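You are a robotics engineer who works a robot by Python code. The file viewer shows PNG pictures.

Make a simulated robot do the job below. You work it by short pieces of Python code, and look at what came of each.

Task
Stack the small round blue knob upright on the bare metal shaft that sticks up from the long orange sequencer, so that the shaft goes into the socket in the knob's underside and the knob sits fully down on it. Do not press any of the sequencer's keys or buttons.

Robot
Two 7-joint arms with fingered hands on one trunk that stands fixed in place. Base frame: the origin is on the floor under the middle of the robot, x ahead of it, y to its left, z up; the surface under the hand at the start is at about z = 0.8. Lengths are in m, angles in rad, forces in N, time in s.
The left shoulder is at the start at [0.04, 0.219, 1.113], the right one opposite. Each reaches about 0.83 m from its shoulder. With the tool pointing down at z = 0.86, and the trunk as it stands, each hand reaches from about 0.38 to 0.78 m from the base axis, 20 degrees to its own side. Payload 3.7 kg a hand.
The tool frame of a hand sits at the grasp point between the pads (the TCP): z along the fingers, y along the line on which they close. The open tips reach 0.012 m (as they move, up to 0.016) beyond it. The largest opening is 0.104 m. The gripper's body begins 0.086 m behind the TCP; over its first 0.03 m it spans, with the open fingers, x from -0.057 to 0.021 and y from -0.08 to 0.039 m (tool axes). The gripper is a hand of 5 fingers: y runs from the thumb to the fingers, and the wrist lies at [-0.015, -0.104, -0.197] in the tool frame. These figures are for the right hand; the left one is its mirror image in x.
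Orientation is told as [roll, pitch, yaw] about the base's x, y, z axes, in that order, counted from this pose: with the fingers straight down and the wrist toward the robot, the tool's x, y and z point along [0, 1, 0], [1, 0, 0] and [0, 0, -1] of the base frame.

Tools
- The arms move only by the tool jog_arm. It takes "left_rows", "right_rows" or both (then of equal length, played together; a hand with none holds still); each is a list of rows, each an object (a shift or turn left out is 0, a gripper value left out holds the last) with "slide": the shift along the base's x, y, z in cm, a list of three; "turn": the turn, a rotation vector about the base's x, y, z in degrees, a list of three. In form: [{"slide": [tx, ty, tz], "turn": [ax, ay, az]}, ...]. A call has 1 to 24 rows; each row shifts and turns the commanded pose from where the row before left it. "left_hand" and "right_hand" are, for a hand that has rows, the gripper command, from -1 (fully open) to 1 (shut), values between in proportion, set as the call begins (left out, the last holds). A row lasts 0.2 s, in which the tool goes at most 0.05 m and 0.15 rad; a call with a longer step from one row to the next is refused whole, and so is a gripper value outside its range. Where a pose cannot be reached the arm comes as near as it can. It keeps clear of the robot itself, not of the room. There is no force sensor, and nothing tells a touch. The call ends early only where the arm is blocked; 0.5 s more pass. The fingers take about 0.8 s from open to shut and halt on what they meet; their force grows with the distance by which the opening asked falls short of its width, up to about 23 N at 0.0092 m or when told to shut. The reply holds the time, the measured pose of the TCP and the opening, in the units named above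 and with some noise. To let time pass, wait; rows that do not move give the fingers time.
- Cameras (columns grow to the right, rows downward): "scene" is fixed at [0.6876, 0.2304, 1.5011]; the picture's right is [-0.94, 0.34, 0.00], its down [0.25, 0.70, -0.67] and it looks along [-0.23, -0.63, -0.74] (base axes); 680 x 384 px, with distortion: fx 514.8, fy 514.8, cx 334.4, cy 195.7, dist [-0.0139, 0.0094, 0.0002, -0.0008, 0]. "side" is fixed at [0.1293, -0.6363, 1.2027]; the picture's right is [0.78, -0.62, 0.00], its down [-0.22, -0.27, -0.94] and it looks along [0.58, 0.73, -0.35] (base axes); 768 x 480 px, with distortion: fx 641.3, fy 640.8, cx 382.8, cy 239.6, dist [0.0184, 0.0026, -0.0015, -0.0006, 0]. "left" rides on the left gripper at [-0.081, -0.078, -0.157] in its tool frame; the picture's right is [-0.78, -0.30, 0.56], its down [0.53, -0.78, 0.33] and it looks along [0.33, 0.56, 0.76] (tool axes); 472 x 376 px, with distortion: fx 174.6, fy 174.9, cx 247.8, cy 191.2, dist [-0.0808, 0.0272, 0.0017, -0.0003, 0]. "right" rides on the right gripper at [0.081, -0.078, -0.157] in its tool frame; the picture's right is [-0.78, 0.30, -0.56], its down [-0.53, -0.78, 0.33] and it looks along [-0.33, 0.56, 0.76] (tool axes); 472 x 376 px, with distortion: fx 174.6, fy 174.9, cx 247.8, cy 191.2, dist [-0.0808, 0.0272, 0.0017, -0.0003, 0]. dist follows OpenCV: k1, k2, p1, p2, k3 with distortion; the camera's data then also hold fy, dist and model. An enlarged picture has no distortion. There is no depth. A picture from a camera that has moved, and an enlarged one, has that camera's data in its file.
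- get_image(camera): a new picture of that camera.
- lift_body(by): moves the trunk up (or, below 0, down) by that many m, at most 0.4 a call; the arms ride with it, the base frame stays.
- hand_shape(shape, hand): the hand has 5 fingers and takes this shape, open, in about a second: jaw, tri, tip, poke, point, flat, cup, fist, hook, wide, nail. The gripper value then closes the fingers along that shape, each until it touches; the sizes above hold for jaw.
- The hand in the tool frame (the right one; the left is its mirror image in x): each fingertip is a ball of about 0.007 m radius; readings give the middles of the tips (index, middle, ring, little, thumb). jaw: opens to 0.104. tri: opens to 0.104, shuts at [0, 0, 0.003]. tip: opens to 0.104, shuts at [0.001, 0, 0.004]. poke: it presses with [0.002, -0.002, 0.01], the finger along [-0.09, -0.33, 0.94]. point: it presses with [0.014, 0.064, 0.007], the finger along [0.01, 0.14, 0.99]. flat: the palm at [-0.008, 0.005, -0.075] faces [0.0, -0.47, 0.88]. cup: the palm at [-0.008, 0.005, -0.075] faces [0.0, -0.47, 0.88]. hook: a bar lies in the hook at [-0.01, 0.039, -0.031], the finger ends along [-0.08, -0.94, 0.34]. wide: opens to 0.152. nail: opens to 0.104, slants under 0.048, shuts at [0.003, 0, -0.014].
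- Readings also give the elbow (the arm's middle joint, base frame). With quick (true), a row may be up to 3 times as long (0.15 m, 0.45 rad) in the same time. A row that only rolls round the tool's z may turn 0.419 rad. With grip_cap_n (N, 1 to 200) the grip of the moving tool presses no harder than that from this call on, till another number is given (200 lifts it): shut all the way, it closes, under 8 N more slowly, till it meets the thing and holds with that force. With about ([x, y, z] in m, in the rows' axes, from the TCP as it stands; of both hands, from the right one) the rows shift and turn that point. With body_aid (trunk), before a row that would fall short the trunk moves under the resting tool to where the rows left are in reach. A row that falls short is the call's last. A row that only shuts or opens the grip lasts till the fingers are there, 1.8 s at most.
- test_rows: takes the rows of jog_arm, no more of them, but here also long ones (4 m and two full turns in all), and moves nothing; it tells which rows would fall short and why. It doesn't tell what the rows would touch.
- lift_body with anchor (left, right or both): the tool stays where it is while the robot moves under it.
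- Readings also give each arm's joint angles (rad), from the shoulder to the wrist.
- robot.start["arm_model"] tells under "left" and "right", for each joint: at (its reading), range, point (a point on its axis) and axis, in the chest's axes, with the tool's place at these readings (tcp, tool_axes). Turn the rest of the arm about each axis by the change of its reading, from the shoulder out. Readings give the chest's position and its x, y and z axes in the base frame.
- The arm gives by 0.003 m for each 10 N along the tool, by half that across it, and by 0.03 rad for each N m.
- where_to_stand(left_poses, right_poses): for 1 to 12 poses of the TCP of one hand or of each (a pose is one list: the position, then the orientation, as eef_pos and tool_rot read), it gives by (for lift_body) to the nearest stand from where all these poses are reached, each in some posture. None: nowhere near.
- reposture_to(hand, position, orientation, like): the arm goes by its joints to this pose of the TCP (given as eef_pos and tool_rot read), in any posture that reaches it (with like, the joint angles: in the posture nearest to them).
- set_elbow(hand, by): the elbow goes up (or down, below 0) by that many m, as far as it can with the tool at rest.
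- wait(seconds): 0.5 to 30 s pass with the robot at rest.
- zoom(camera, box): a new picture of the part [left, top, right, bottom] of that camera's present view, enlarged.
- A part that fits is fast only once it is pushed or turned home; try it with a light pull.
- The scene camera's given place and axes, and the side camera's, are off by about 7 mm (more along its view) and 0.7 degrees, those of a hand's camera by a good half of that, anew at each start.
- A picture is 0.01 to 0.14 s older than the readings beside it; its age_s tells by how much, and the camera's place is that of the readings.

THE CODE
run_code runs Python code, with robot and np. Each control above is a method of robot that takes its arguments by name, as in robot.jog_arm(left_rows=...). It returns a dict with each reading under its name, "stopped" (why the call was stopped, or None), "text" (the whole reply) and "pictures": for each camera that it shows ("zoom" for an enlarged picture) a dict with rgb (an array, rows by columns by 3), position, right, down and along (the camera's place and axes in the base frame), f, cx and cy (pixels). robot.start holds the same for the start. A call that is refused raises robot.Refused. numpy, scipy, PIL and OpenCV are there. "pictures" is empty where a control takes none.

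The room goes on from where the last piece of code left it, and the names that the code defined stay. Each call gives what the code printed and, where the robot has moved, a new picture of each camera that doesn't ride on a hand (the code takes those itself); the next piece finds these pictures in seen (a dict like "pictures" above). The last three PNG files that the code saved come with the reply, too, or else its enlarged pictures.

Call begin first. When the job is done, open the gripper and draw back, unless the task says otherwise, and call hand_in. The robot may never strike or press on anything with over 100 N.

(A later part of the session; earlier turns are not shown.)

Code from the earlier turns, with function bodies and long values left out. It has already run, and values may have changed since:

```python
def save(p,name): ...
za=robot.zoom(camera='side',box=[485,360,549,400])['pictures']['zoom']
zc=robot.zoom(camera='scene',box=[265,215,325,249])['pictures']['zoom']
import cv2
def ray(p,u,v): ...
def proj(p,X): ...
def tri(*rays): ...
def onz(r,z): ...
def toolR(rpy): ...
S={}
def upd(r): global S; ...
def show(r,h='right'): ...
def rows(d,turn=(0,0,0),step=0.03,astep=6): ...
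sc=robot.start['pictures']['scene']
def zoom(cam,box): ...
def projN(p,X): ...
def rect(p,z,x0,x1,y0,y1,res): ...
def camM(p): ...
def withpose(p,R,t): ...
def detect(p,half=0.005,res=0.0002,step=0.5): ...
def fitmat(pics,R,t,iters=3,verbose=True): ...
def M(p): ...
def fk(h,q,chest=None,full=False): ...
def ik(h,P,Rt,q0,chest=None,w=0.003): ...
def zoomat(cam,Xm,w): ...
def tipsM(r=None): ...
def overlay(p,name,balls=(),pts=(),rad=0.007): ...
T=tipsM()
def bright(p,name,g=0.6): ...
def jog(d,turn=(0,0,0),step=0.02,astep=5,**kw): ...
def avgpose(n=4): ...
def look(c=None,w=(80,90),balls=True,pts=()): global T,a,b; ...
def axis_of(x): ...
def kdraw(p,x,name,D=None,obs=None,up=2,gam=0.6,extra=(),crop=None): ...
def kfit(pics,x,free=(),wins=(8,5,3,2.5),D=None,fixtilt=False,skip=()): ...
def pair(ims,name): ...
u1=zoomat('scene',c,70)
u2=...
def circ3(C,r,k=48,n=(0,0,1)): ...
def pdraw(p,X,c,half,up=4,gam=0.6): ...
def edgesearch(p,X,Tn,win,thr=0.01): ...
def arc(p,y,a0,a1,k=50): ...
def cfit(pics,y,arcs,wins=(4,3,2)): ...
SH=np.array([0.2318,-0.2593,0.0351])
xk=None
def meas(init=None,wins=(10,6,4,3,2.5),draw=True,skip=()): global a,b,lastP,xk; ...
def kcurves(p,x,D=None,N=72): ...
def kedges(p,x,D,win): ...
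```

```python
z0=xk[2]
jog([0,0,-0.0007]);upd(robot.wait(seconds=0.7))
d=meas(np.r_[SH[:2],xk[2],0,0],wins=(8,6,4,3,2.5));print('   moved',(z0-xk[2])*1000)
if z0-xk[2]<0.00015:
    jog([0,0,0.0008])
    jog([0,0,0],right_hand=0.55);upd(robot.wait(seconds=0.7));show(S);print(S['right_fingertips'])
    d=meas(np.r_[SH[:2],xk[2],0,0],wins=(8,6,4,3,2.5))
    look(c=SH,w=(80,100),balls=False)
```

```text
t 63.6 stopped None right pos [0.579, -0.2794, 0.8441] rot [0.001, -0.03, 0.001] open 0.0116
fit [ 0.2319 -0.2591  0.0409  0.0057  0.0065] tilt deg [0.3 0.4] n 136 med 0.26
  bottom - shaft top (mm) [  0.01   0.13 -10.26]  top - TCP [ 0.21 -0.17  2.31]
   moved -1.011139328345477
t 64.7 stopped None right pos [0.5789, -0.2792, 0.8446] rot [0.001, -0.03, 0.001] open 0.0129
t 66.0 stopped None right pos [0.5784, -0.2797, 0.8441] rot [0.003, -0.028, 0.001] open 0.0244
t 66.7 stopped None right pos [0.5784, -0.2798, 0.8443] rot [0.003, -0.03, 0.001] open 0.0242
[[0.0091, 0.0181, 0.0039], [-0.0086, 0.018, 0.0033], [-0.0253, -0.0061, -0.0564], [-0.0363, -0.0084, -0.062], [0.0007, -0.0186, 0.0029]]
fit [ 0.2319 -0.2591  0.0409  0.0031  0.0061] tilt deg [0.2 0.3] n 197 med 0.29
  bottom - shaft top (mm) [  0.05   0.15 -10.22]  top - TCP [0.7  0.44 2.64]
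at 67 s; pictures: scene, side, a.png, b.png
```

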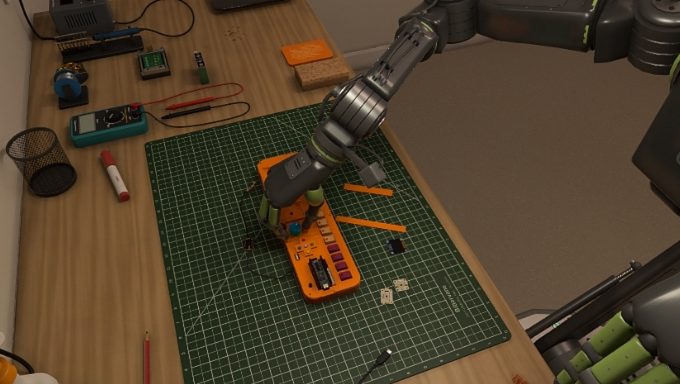

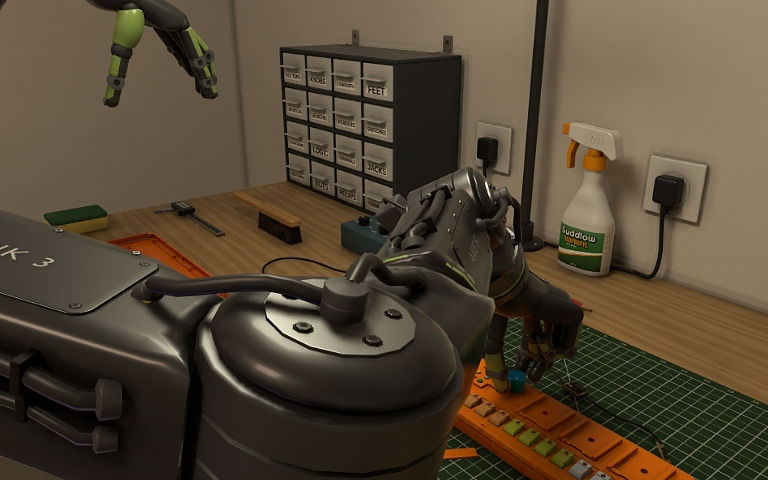

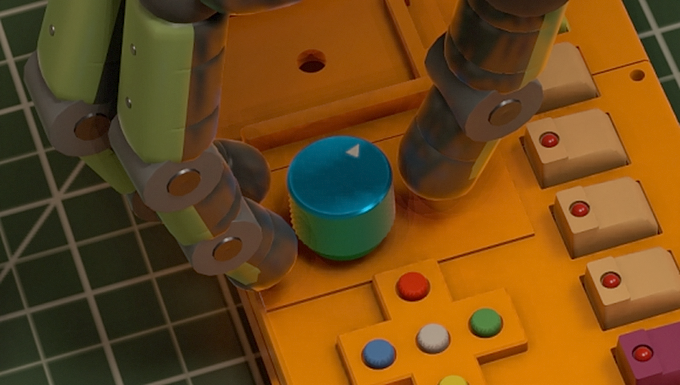

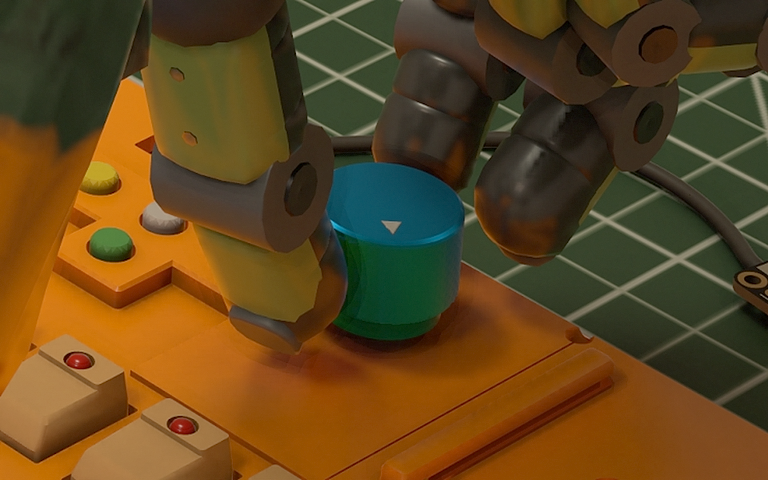

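```python
jog([0,0,0.03],step=0.006)
jog([0,0,0.06],step=0.02)
upd(robot.wait(seconds=1))
d=meas(np.r_[SH[:2],xk[2],0,0],wins=(8,6,4,3,2.5))
za2=robot.zoom(camera='side',box=[485,360,549,400])['pictures']['zoom']
zc2=robot.zoom(camera='scene',box=[265,215,325,249])['pictures']['zoom']
bright(za2,'z1.png',0.7)
pair([(za2['rgb']//2+za['rgb']//2),(zc2['rgb']//2+zc['rgb']//2)],'z2.png')
```

```text
t 68.4 stopped None right pos [0.5778, -0.2801, 0.874] rot [0.001, -0.03, 0.001] open 0.0242
t 69.5 stopped None right pos [0.5771, -0.2794, 0.9317] rot [0.001, -0.03, 0.001] open 0.0242
fit [ 0.2319 -0.2591  0.0409  0.0035  0.0041] tilt deg [0.2 0.2] n 216 med 0.27
  bottom - shaft top (mm) [  0.04   0.18 -10.22]  top - TCP [  0.29  -0.65 -85.95]
at 70 s; pictures: scene, side, b.png, z1.png, z2.png
```

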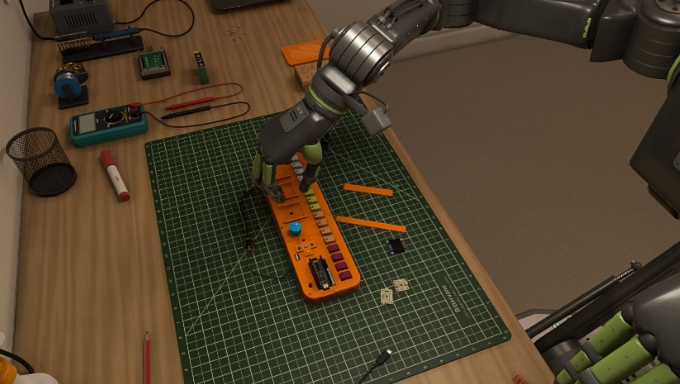

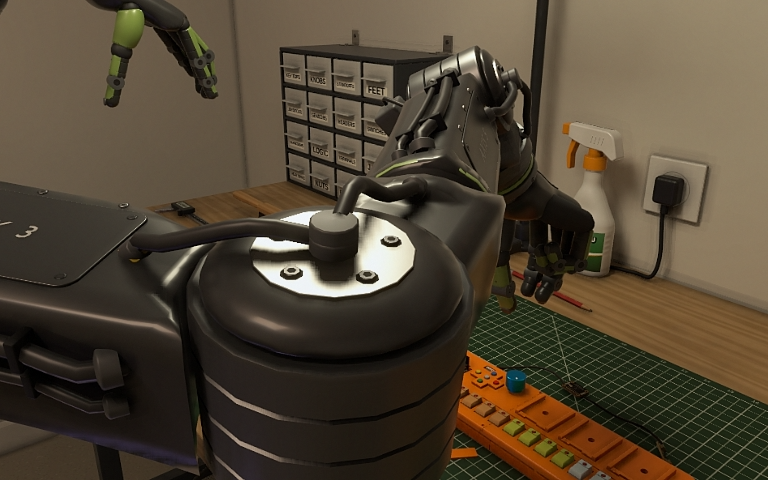

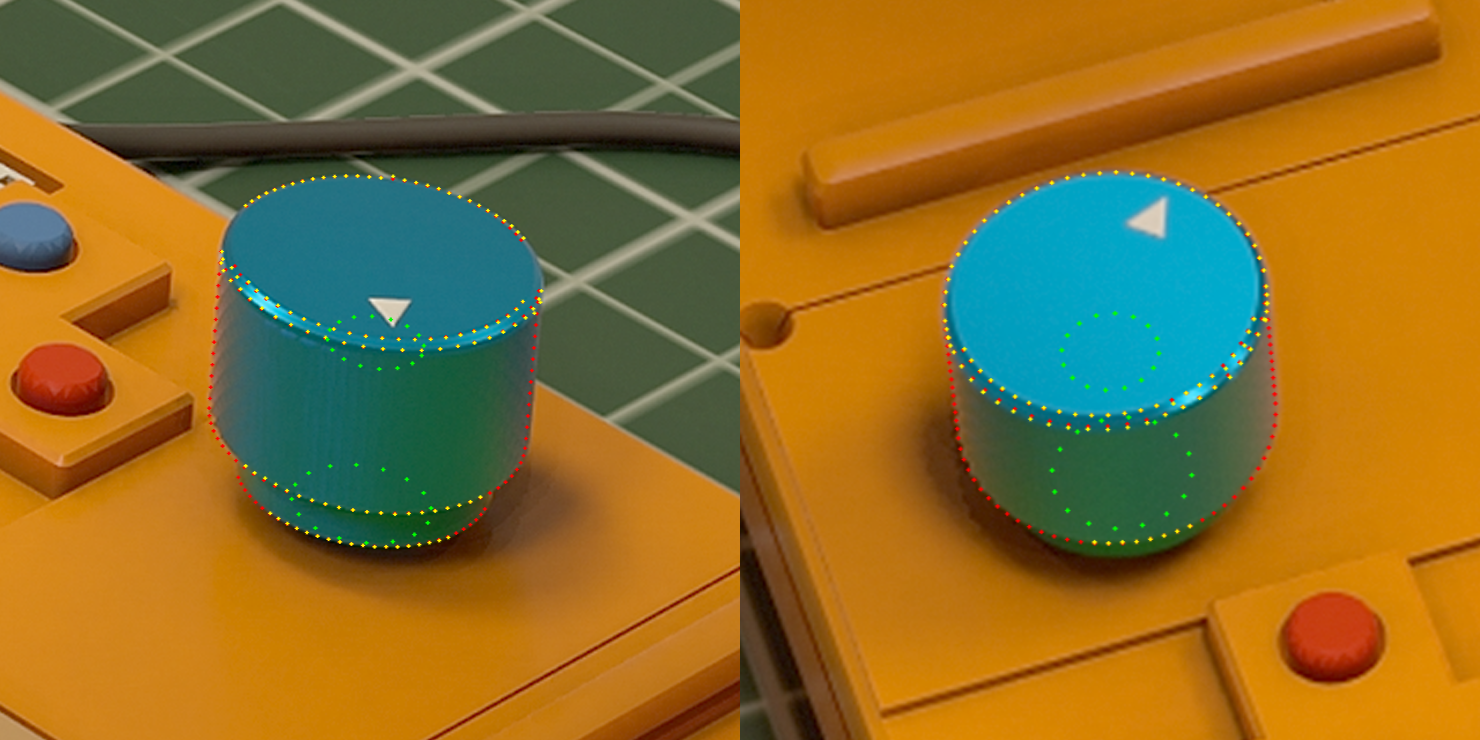

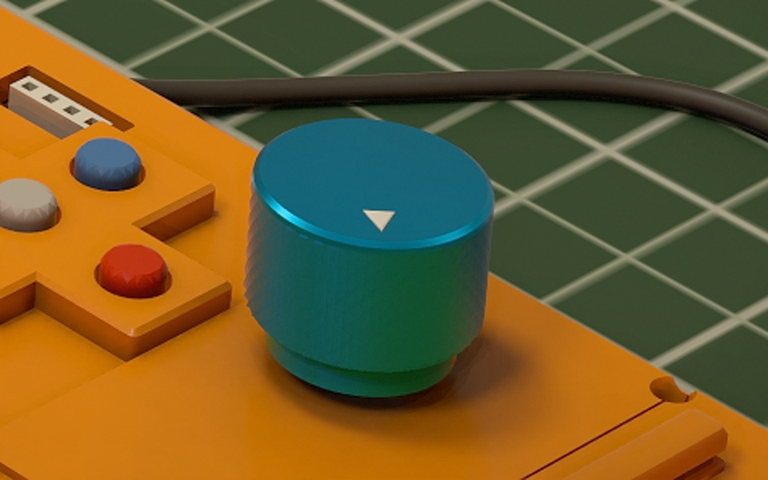

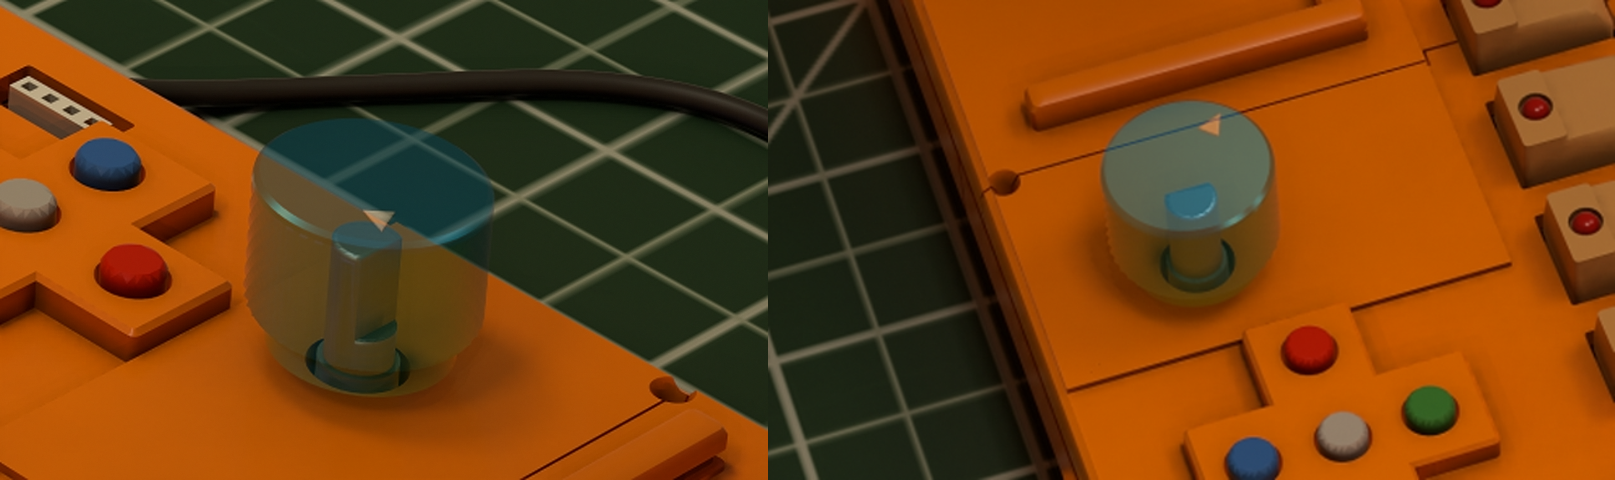

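```python
import os,glob
fs=sorted(glob.glob('*zoom*'));print(len(fs),fs[-30:])
im=u2['rgb'][108:228,274:394].astype(float)
im=np.clip((im-im.min((0,1)))/(np.percentile(im[25:95,25:95],90,axis=(0,1))-im.min((0,1))+1),0,1.3)/1.3
A=cv2.resize((im*255).astype(np.uint8),None,fx=6,fy=6,interpolation=cv2.INTER_CUBIC)
B=cv2.resize((255*(u1['rgb'][175:265,303:393]/255.)**0.5).astype(np.uint8),None,fx=8,fy=8,interpolation=cv2.INTER_CUBIC)
pair([A,B],'a.png')
```

```text
0 []
at 70 s; pictures: a.png
```

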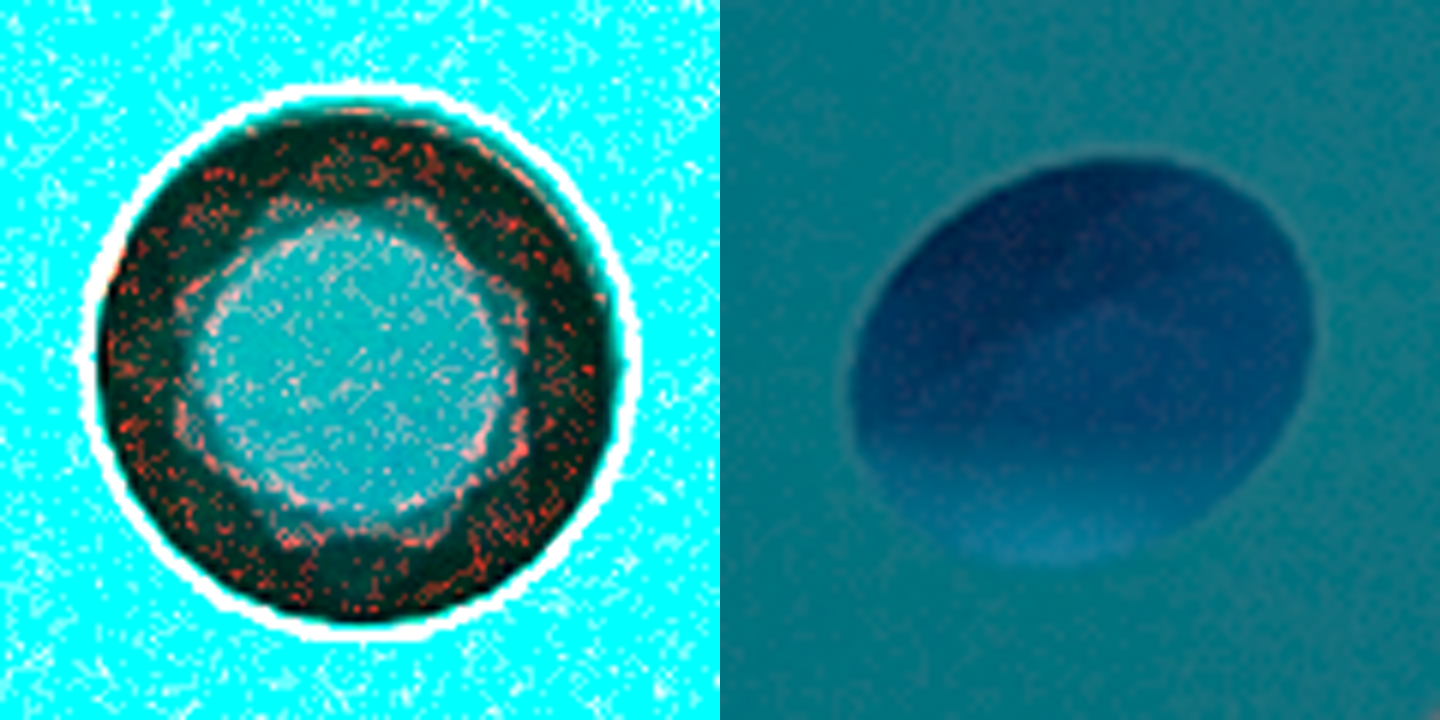

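```python
jog([0.0005,0,-0.065],step=0.015)
look(c=SH+[0,0,0.012],w=(80,100),balls=False);print(T[[0,1,4]]-xk[:3])
```

```text
t 71.8 stopped None right pos [0.5781, -0.2796, 0.8685] rot [0.003, -0.028, 0.001] open 0.0242
[[ 0.0172  0.0089  0.0182]
 [ 0.0171 -0.0088  0.0187]
 [-0.0195  0.0004  0.0181]]
at 72 s; pictures: scene, side, a.png, b.png
```

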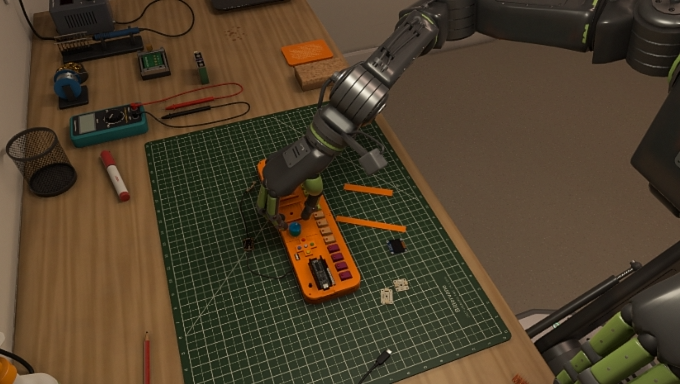

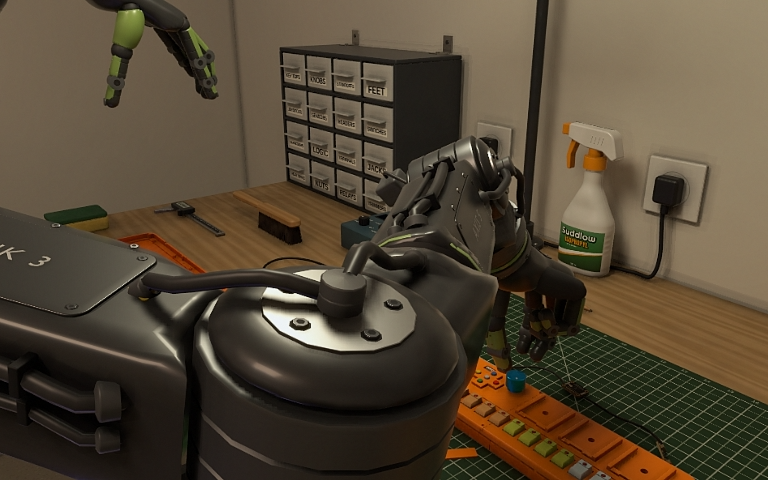

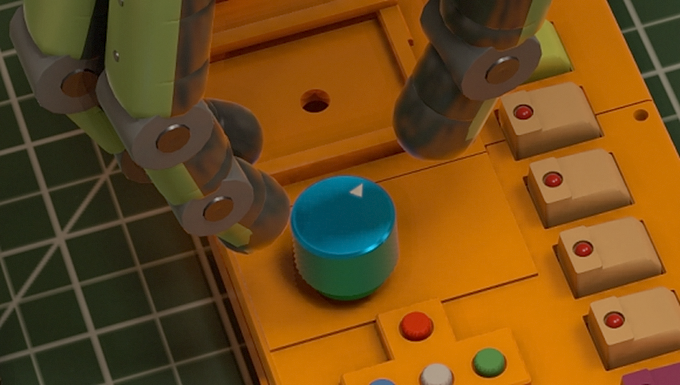

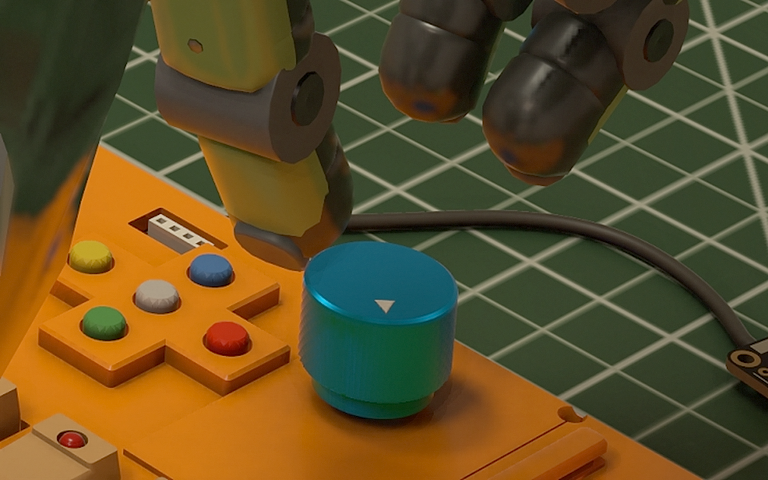

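```python
jog([0.0002,0,-0.0225],step=0.004)
d=meas(np.r_[SH[:2],xk[2],0,0],wins=(8,6,4,3,2.5))
jog([0,0,0],right_hand=1,grip_cap_n=2);upd(robot.wait(seconds=1));show(S)
d=meas(np.r_[SH[:2],xk[2],0,0],wins=(8,6,4,3,2.5))
jog([0,0,0.0025],step=0.0008);upd(robot.wait(seconds=0.7));show(S)
best=[]
for dz in (0,0.002):
    x,_,E=kfit([zoomat('side',SH,96),zoomat('scene',SH,60)],np.r_[SH[:2],0.0409+dz,0,0],wins=(12,8,6,4,3));best.append(x)
d=meas(best[1],wins=(6,4,3,2.5))
```

```text
t 73.5 stopped None right pos [0.5783, -0.2798, 0.8447] rot [0.003, -0.028, 0.001] open 0.0242
fit [ 0.2319 -0.259   0.0409  0.0003  0.0064] tilt deg [0.  0.4] n 194 med 0.28
  bottom - shaft top (mm) [  0.09   0.15 -10.23]  top - TCP [0.79 0.45 2.24]
t 74.8 stopped None right pos [0.5782, -0.2798, 0.8449] rot [0.003, -0.03, 0.001] open 0.0156
t 75.8 stopped None right pos [0.5783, -0.2799, 0.8449] rot [0.003, -0.03, 0.001] open 0.0156
fit [ 0.2317 -0.2591  0.0409  0.0041  0.0052] tilt deg [0.2 0.3] n 183 med 0.3
  bottom - shaft top (mm) [ -0.18   0.15 -10.23]  top - TCP [0.58 0.54 2.03]
t 77.2 stopped None right pos [0.579, -0.2797, 0.8467] rot [0.003, -0.03, 0.001] open 0.0152
t 77.9 stopped None right pos [0.579, -0.2797, 0.8467] rot [0.003, -0.03, 0.001] open 0.0152
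fit [ 0.2315 -0.2594  0.0425 -0.0259  0.0069] tilt deg [-1.5  0.4] n 184 med 0.32
fit [ 0.2315 -0.2594  0.0425 -0.0265  0.007 ] tilt deg [-1.5  0.4] n 184 med 0.29
fit [ 0.2315 -0.2594  0.0425 -0.0262  0.0069] tilt deg [-1.5  0.4] n 182 med 0.27
  bottom - shaft top (mm) [ 0.11 -0.17 -8.65]  top - TCP [-0.31  0.04  1.81]
at 78 s; pictures: scene, side, b.png
```

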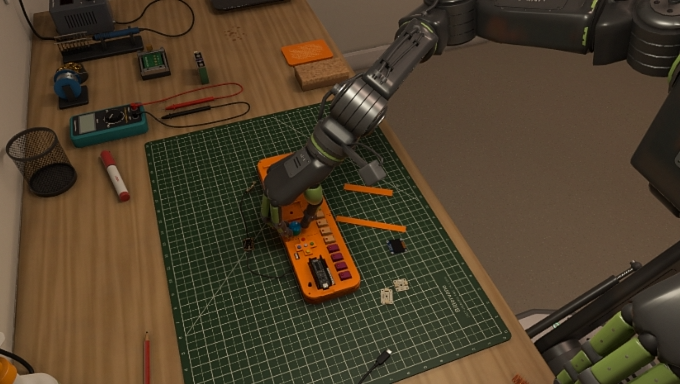

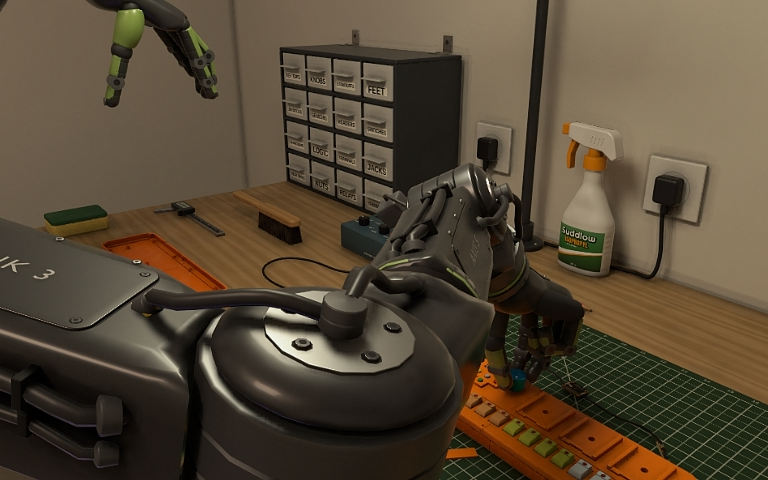

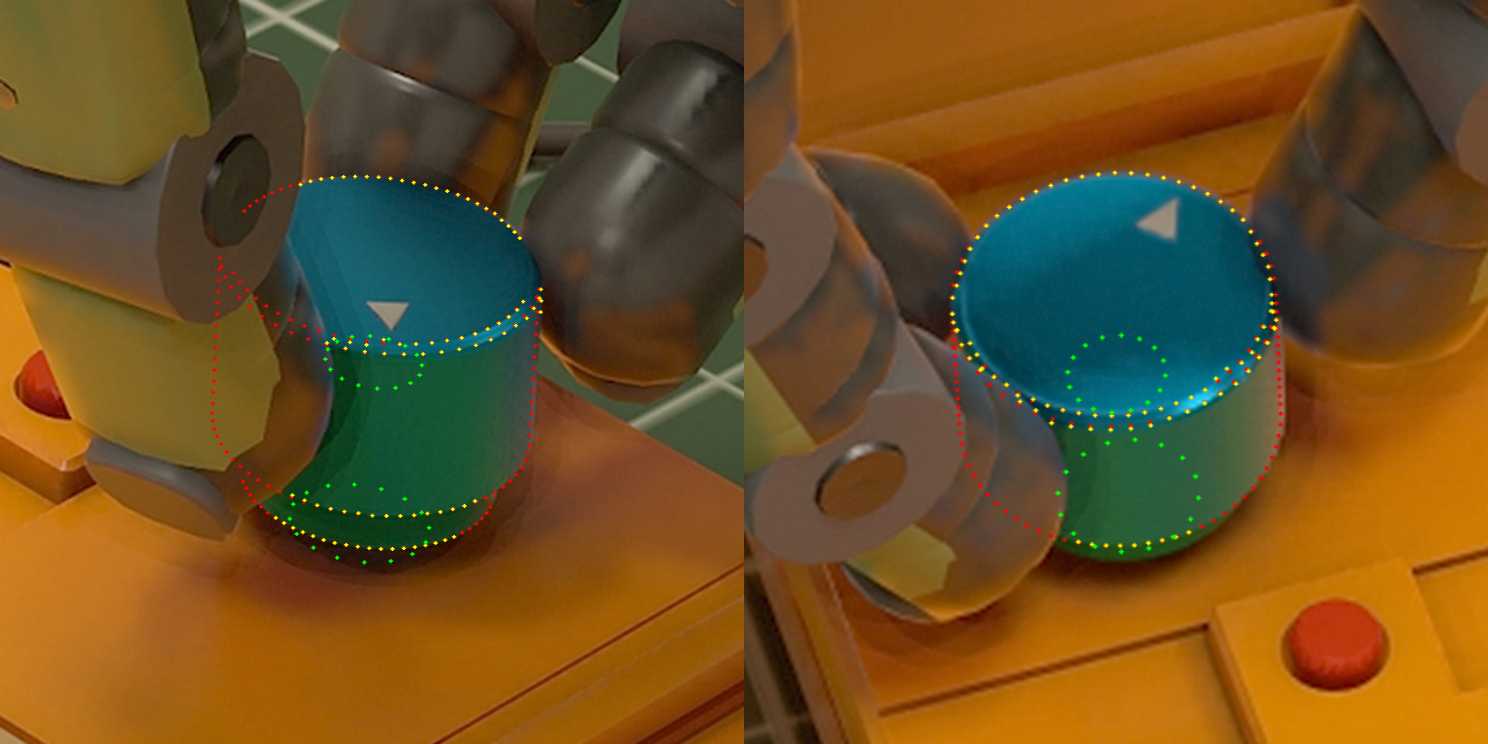

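```python
jog([0,0,-0.001],step=0.0005);upd(robot.wait(seconds=0.7))
d=meas(np.r_[SH[:2],0.0417,0,0],wins=(10,6,4,3,2.5))
jog([0,0,0],right_hand=0.55);upd(robot.wait(seconds=1.0));show(S)
d=meas(np.r_[SH[:2],0.0407,0,0],wins=(12,8,6,4,3,2.5))
```

```text
t 78.4 stopped None right pos [0.579, -0.2797, 0.8467] rot [0.003, -0.03, 0.001] open 0.0152
fit [ 0.2315 -0.2593  0.0425 -0.0256  0.0068] tilt deg [-1.5  0.4] n 182 med 0.27
  bottom - shaft top (mm) [ 0.13 -0.16 -8.66]  top - TCP [-0.28  0.05  1.8 ]
t 80.4 stopped None right pos [0.579, -0.2796, 0.8472] rot [0.003, -0.03, 0.001] open 0.0237
t 81.4 stopped None right pos [0.579, -0.2795, 0.8471] rot [0.003, -0.03, 0.001] open 0.0244
fit [ 0.2322 -0.2592  0.0409  0.005   0.0048] tilt deg [0.3 0.3] n 195 med 0.27
  bottom - shaft top (mm) [  0.32  -0.02 -10.23]  top - TCP [ 0.4  -0.04 -0.17]
at 81 s; pictures: scene, side, b.png
```

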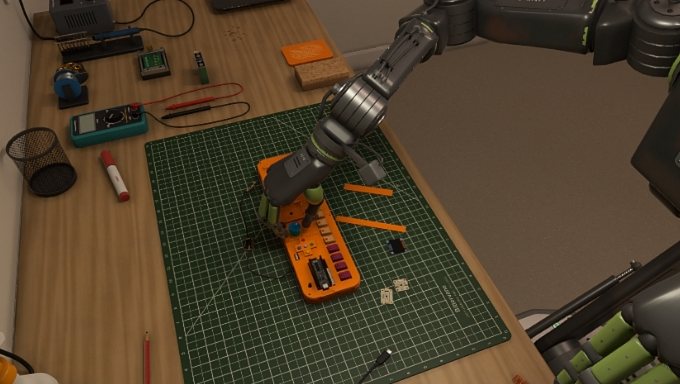

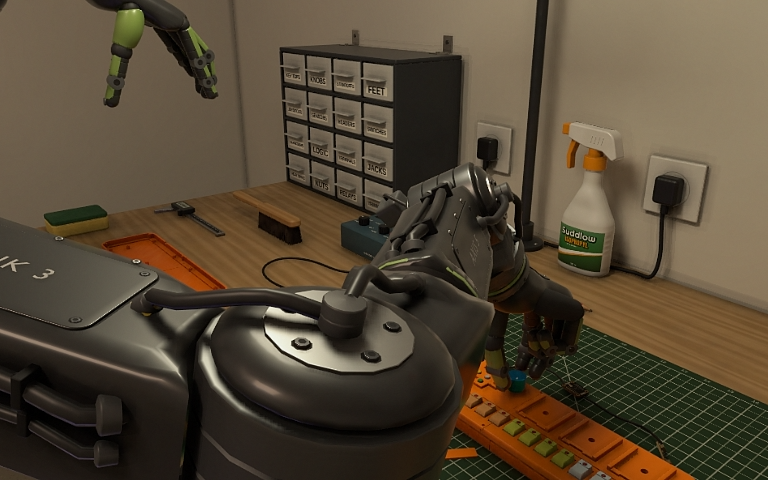

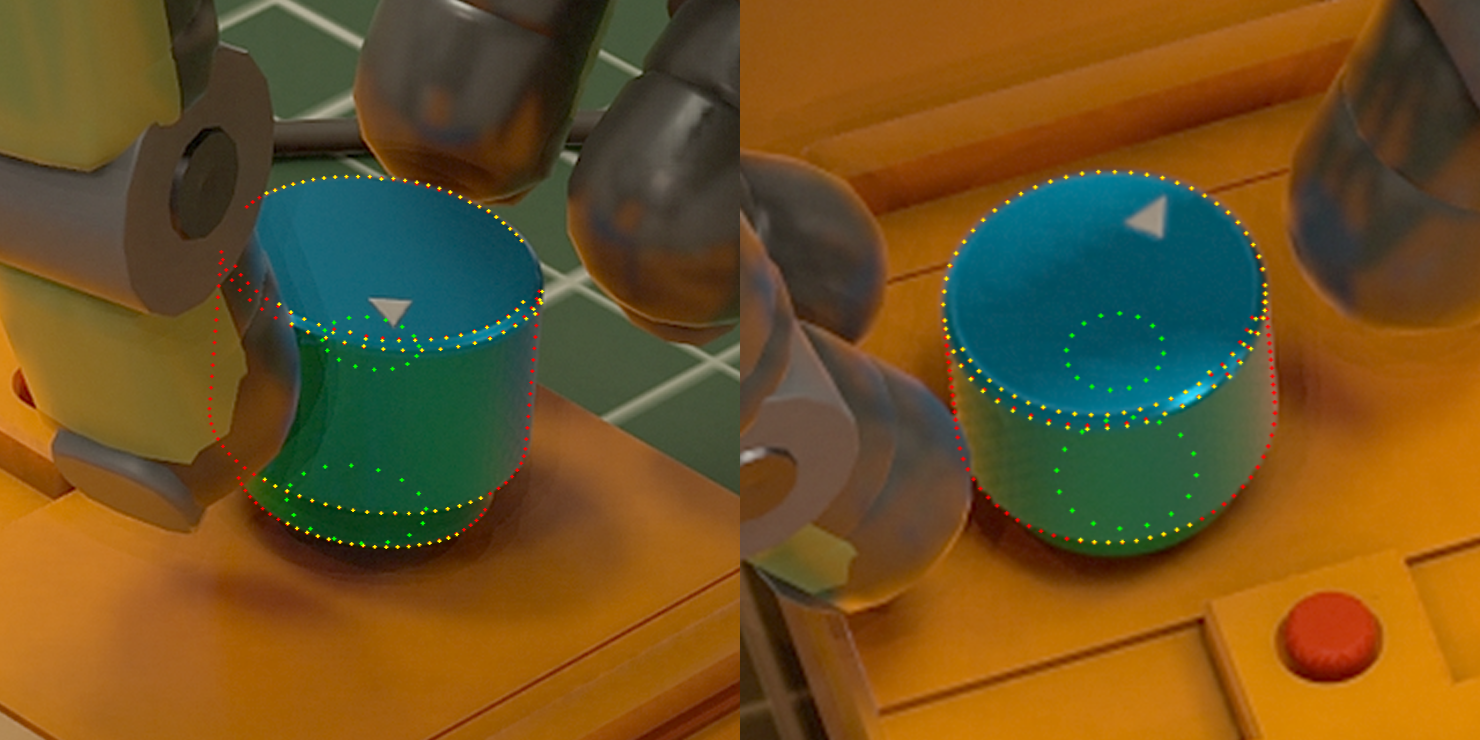

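```python
jog([0,0,0.03],step=0.006)
jog([0,0,0.10],step=0.025)
jog([-0.03,0.06,0.08],step=0.025,right_hand=-1,grip_cap_n=200)
upd(robot.wait(seconds=2));show(S)
d=meas(np.r_[SH[:2],0.0409,0,0],wins=(8,6,4,3,2.5),draw=False)
zf=zoom('side',[440,300,580,420]);save(zf,'z1.png')
now=robot.get_image(camera='scene')['pictures']['scene']
pair([sc['rgb'],now['rgb']],'z2.png')
```

```text
t 82.8 stopped None right pos [0.5794, -0.2794, 0.8765] rot [0.003, -0.03, 0.001] open 0.0244
t 84.4 stopped None right pos [0.5793, -0.2794, 0.9787] rot [0.003, -0.03, 0.001] open 0.0244
t 86.0 stopped None right pos [0.5482, -0.2183, 1.0565] rot [0.001, -0.03, 0.001] open 0.0987
t 88.0 stopped None right pos [0.5483, -0.2184, 1.0564] rot [0.001, -0.03, 0.001] open 0.0987
fit [ 0.2322 -0.2593  0.0409  0.0033  0.0028] tilt deg [0.2 0.2] n 218 med 0.29
  bottom - shaft top (mm) [  0.36  -0.   -10.22]  top - TCP [  31.11  -61.16 -209.45]
at 88 s; pictures: scene, side, z1.png, z2.png
```

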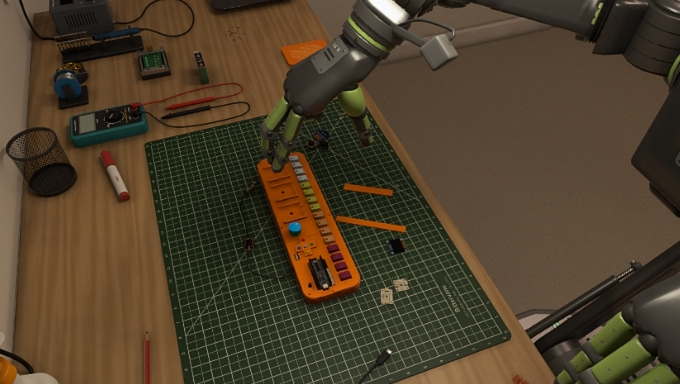

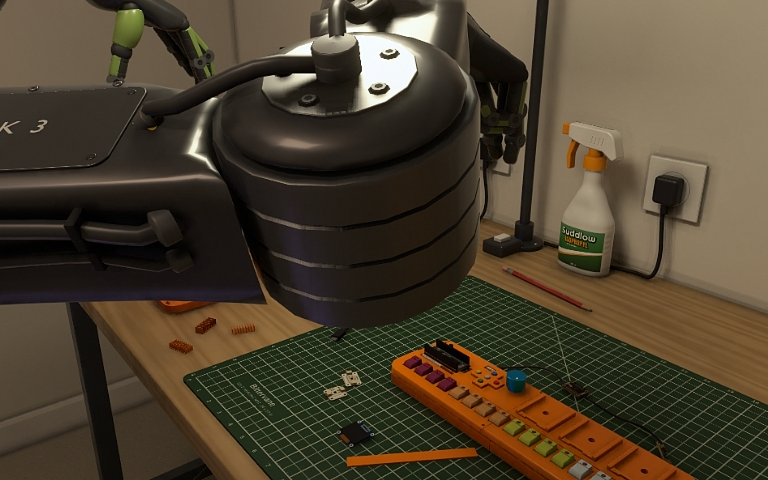

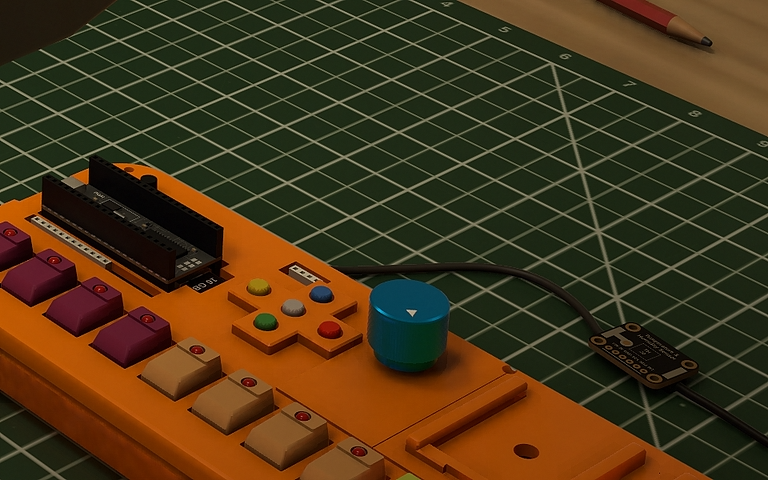

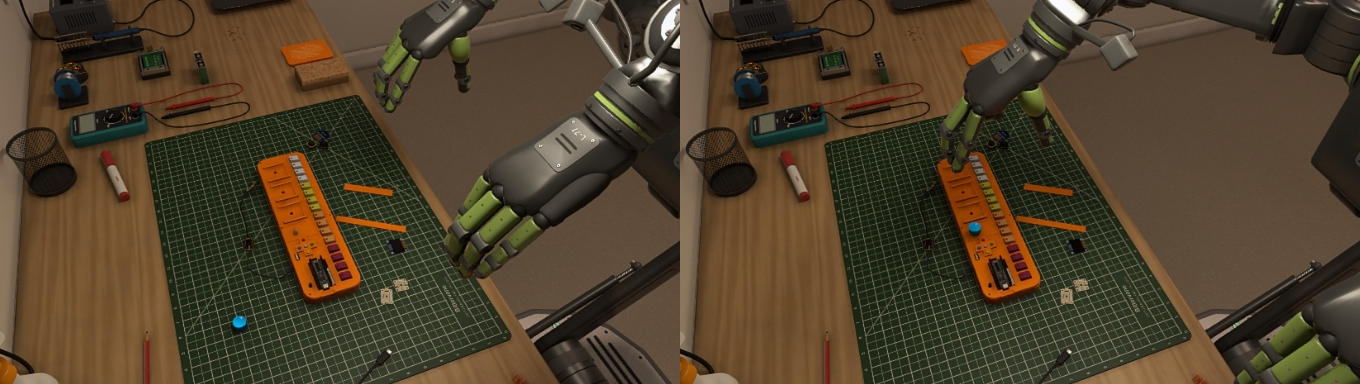

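Request:
hand_in()

```text
Handed in.
```

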